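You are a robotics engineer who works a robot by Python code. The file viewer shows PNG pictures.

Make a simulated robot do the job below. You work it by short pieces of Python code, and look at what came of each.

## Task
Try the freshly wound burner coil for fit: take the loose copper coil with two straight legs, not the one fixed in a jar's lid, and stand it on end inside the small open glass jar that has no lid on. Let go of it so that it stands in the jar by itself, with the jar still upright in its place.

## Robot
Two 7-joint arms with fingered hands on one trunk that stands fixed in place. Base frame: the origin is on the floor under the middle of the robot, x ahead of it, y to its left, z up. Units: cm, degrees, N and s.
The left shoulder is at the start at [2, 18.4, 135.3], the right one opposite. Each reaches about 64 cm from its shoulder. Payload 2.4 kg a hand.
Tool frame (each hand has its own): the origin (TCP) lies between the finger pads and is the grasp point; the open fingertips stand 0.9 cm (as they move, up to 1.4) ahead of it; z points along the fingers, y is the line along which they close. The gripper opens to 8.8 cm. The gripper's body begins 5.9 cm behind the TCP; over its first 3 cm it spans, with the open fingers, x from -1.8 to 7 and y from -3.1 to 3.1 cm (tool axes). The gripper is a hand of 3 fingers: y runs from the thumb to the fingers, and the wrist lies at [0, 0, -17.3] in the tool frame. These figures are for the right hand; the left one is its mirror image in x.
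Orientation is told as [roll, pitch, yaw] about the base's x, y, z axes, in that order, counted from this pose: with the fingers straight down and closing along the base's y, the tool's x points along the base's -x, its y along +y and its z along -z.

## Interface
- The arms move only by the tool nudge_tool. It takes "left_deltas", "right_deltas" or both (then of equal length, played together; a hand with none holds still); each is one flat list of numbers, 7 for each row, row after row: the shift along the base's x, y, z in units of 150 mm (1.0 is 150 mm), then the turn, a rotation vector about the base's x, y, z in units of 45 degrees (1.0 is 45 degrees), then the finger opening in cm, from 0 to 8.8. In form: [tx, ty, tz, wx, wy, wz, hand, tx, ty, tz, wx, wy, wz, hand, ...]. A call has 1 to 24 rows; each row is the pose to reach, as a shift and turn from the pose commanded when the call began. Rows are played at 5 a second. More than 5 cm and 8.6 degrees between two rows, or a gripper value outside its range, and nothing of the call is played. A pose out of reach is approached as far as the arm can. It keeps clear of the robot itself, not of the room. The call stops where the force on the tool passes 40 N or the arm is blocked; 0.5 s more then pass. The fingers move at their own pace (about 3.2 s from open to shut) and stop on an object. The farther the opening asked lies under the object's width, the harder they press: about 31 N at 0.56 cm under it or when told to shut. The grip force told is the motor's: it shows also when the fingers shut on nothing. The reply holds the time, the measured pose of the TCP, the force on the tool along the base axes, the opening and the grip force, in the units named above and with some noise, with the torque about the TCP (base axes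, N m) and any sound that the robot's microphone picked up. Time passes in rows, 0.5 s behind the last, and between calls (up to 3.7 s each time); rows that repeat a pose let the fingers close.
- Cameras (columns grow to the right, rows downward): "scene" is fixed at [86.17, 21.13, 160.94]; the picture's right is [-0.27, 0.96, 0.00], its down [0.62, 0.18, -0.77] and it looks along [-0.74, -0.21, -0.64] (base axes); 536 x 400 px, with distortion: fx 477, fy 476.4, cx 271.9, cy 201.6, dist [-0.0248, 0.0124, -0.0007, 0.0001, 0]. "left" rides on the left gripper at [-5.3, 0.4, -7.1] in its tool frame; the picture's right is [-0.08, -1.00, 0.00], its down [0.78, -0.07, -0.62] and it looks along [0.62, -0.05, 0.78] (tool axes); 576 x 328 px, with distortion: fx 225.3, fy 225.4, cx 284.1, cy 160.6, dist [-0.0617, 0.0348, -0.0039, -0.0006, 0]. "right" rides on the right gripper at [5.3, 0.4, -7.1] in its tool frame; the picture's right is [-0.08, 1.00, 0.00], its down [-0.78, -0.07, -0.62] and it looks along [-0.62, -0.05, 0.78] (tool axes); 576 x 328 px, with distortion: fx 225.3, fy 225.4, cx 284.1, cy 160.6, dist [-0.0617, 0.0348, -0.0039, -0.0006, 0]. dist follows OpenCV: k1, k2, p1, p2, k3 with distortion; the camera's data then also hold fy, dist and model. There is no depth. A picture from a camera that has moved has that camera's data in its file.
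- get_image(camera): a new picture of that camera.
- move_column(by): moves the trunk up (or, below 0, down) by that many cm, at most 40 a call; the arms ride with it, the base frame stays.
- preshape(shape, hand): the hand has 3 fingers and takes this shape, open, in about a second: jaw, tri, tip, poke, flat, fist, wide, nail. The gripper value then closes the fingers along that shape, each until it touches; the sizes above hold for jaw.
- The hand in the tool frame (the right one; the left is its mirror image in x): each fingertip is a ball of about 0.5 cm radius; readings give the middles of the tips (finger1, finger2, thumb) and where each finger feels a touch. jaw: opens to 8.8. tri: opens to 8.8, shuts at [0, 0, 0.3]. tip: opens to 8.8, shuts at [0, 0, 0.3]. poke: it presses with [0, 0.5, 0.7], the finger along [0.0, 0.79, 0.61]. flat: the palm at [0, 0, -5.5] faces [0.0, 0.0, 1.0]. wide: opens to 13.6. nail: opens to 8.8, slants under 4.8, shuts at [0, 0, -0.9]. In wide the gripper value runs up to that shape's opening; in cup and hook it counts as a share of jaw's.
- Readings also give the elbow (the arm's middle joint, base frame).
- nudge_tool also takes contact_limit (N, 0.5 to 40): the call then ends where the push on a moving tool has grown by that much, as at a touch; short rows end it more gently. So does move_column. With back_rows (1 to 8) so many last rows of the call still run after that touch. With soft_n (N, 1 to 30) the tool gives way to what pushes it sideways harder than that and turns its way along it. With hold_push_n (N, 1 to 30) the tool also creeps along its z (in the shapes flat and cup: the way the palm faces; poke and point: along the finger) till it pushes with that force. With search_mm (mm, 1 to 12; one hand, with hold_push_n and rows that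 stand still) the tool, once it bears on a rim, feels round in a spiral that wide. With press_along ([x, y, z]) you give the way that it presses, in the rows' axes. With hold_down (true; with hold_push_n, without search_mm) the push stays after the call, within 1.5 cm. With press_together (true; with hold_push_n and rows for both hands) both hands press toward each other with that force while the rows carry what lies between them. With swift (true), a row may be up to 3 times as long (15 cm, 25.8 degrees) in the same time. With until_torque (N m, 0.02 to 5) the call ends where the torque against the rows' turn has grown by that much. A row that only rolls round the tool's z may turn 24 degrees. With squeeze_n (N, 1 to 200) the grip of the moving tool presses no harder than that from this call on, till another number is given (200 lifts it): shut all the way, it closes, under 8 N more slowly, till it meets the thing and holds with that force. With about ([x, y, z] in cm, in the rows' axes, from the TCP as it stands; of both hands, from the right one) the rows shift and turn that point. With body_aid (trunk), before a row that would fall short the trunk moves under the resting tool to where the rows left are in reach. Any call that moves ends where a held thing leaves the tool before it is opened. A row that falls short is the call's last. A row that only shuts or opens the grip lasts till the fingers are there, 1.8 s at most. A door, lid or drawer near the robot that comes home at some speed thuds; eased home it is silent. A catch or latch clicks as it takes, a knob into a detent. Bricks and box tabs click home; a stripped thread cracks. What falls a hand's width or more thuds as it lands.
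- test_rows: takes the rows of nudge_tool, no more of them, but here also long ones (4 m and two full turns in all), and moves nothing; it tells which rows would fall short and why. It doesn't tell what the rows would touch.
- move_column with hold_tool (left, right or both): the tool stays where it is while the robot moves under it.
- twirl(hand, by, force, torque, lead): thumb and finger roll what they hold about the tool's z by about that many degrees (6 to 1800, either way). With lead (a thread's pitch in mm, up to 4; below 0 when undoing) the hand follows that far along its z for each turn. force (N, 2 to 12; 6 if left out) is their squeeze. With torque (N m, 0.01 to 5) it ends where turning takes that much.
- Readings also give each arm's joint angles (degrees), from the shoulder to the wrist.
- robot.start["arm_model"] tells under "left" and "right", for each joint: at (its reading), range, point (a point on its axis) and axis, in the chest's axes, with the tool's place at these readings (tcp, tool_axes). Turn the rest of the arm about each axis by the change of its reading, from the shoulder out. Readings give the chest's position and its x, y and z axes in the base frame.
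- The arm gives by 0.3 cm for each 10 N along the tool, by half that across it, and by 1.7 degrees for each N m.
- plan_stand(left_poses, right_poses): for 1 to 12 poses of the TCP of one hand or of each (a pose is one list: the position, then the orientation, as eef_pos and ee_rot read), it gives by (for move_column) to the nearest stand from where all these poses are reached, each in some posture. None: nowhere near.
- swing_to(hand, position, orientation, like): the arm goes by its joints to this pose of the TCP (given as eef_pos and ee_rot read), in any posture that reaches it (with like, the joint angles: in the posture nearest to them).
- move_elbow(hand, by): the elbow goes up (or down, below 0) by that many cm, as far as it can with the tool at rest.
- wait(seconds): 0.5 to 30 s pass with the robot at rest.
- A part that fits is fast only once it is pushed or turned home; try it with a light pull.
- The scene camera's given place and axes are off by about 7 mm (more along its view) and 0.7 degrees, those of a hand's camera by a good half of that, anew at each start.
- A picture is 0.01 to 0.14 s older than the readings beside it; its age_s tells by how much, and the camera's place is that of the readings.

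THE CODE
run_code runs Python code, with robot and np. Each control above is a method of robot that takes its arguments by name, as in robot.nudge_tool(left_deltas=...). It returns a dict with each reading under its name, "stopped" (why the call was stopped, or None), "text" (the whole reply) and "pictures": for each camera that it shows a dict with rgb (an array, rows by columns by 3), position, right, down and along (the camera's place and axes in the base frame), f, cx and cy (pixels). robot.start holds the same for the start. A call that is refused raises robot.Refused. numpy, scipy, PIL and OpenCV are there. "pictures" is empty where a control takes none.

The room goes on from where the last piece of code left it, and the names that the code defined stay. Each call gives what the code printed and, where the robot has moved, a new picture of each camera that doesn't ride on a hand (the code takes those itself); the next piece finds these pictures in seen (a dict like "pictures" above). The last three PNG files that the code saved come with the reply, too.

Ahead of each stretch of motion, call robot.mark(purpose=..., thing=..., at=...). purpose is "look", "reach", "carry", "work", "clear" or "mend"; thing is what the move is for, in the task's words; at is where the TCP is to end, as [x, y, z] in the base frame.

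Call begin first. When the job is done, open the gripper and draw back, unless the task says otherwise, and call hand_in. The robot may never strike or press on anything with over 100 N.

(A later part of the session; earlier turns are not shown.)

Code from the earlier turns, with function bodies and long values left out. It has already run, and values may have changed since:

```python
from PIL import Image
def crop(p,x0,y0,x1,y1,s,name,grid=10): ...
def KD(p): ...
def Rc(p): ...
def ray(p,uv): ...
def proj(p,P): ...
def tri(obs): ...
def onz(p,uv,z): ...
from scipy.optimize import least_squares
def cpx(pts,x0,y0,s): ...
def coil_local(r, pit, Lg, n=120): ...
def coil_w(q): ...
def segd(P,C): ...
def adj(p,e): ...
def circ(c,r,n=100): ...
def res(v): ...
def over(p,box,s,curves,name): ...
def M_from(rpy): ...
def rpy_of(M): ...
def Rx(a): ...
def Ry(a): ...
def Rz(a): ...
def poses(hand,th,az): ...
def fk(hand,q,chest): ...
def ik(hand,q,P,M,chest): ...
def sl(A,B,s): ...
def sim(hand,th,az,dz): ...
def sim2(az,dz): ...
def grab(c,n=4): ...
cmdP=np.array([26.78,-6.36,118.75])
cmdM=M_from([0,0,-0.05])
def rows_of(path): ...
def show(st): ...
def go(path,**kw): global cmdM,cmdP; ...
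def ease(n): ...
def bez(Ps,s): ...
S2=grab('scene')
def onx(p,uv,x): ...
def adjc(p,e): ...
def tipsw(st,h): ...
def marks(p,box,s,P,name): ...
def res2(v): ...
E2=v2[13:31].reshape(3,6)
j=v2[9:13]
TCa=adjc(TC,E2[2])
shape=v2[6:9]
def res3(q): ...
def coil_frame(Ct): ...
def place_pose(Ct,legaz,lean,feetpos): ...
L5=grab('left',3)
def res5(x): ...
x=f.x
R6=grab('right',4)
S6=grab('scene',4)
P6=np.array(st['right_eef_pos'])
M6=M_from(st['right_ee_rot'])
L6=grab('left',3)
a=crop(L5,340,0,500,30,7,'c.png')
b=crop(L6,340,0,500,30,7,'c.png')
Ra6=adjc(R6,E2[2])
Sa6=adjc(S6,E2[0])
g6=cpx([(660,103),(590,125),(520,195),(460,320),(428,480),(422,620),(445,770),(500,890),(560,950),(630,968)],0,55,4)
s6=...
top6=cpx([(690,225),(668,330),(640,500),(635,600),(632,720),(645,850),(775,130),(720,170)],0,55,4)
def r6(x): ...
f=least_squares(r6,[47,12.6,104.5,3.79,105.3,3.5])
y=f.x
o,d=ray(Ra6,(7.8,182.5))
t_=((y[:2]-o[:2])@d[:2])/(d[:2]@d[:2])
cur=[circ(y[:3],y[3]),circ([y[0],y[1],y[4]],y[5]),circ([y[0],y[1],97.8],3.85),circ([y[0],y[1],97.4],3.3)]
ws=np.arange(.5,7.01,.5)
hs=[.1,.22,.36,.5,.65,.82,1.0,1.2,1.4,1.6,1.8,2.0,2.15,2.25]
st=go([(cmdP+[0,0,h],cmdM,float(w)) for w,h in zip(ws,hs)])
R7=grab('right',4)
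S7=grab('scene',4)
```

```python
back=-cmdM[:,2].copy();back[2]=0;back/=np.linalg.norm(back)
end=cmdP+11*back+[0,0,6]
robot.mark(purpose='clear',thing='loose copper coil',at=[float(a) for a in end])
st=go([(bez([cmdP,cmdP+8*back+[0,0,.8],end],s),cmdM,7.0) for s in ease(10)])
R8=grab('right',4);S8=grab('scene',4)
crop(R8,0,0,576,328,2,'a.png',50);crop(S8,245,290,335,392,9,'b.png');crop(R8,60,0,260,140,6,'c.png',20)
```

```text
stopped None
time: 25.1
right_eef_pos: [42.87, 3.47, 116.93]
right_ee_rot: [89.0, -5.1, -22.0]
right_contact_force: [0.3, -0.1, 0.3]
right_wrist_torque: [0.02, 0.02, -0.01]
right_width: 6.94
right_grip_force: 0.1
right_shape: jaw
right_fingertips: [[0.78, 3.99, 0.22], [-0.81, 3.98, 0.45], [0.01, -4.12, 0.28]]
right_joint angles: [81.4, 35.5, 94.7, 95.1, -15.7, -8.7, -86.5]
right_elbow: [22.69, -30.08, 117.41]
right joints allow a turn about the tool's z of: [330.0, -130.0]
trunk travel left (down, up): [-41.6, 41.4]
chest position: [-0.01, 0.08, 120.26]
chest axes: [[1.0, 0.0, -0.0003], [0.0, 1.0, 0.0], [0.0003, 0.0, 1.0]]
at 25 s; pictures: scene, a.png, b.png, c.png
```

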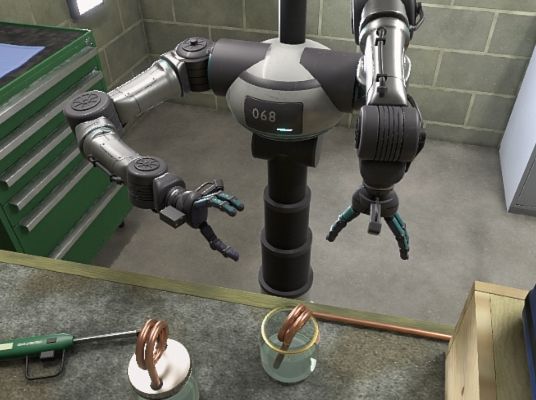

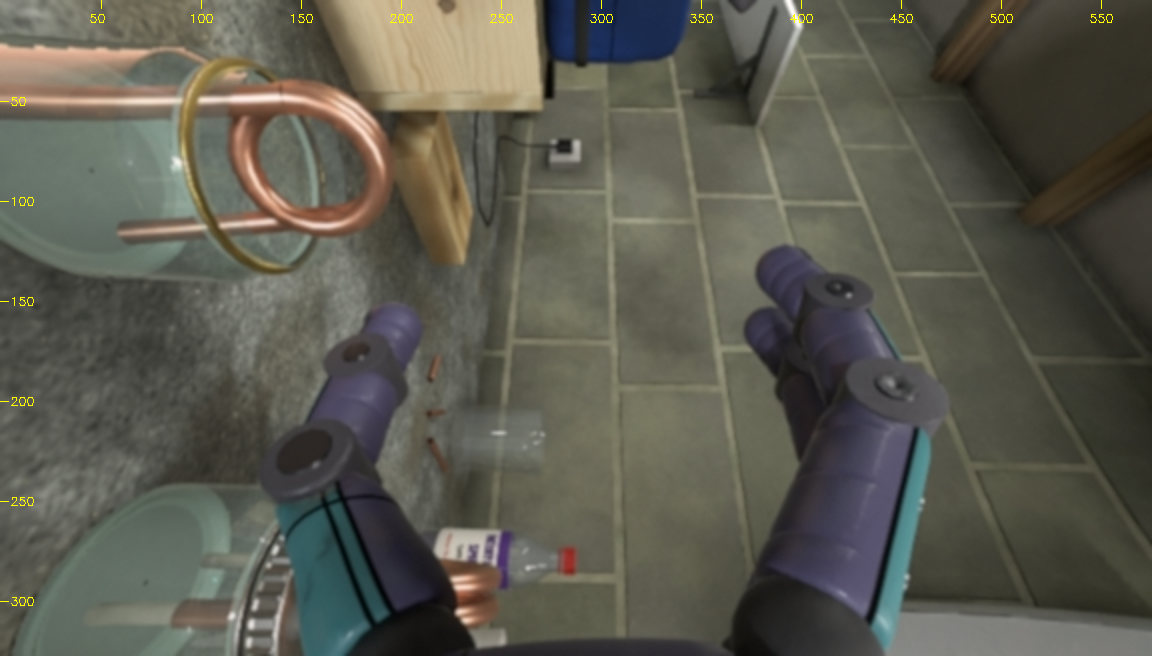

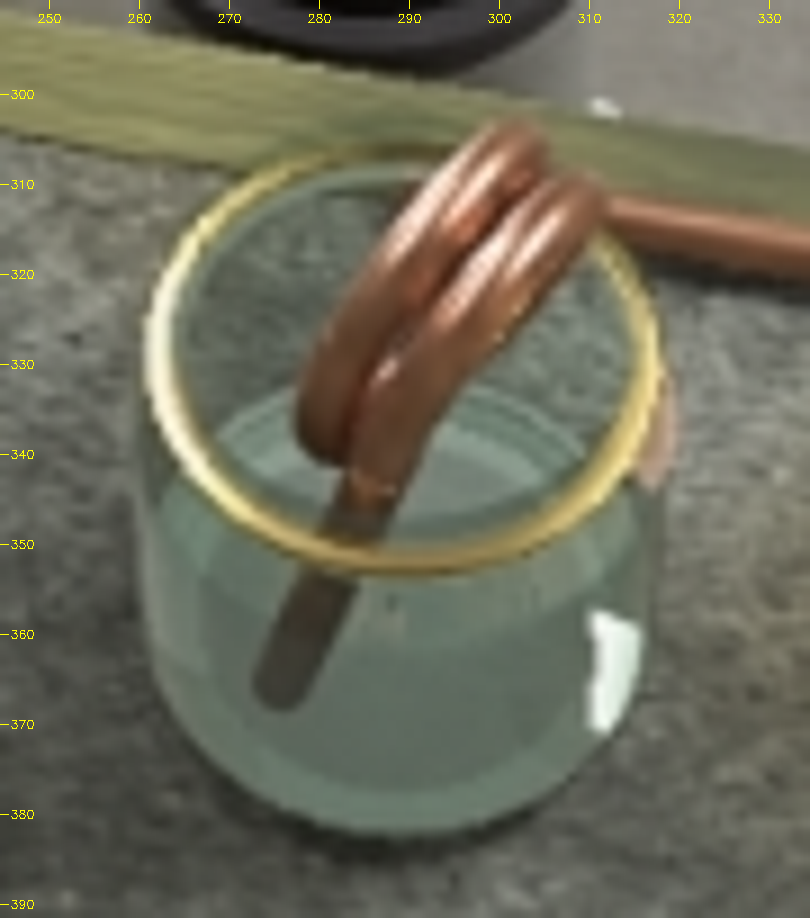

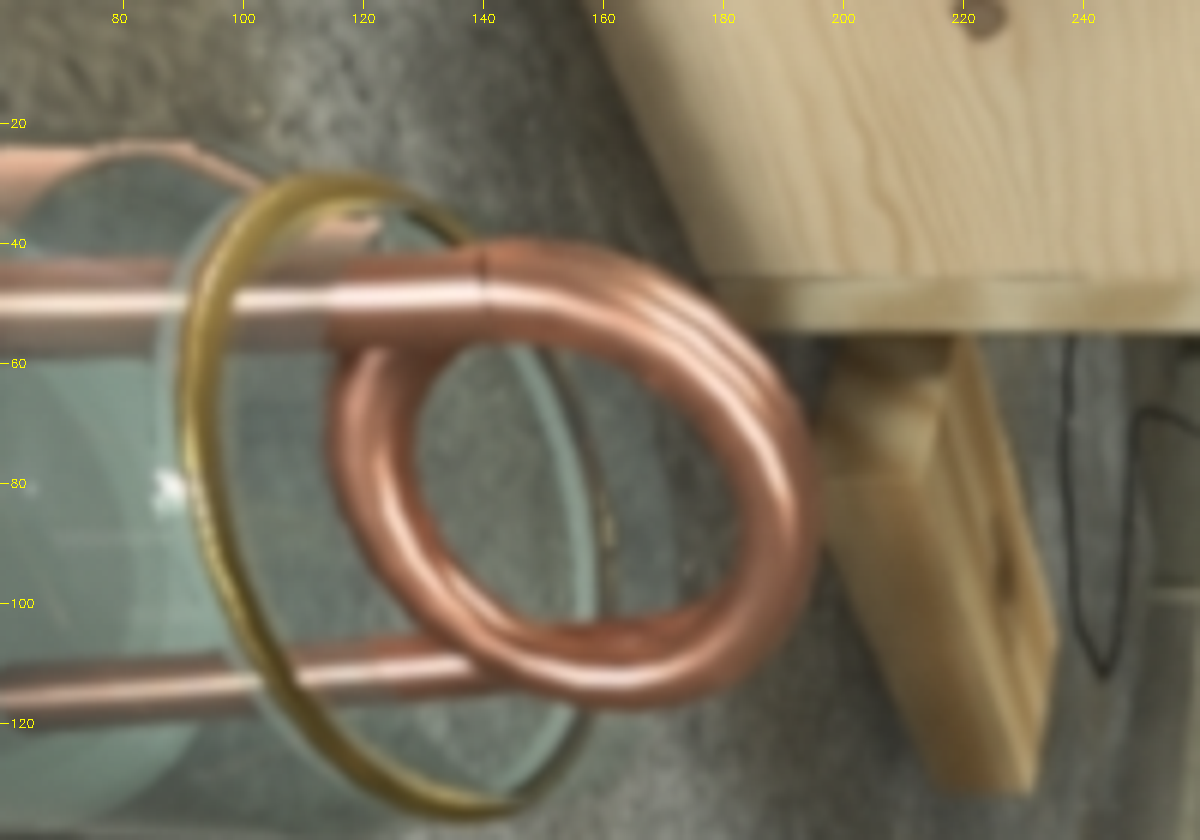

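```python
Ra8=adjc(R8,E2[2]);Sa8=adjc(S8,E2[0])
h8=np.vstack([cpx([(20,310),(300,303),(485,297),(600,315),(700,380),(775,500),(750,620),(620,675),(490,640),(400,520),(380,400),(20,695),(400,672)],60,0,6),[(5,51)]])
s8=cpx([(330,590),(375,490),(410,400),(480,290),(565,210),(328,420),(360,320),(420,230),(500,150)],245,290,9)
def r8(x):
    Cw=coil_w(np.r_[x,shape]);U=proj(Ra8,Cw);V=proj(Sa8,Cw)
    return np.r_[segd(h8,U)/1.5,(U[0]-[60.5,116])/1.5,segd(s8,V)/.5,(V[0]-cpx([(281,685)],245,290,9)[0])/.5]
f=least_squares(r8,x[:6]+[0,0,-8.2,0,0,0],loss='soft_l1');C8=coil_w(np.r_[f.x,shape]);ft,F=coil_frame(C8)
print(f.cost,'feet',C8[[0,-1]],'lean',np.degrees(np.arccos(F[2,2])))
print('jar ring',onz(Sa8,cpx([(405,360)],245,290,9)[0],104.5),'was',j[:3])
print('change since release',np.abs(S8['rgb'][335:385,260:320].astype(int)-S7['rgb'][335:385,260:320]).mean())
```

```text
4.791125896728781 feet [[49.15 11.21 97.55]
 [43.73 11.7  97.97]] lean 13.31442395520895
jar ring [ 47.2   12.65 104.5 ] was [ 46.88  12.08 104.51]
change since release 3.066222222222222
at 25 s; pictures: none, as the robot has not moved
```

Request:
hand_in()

```text
Handed in.
```

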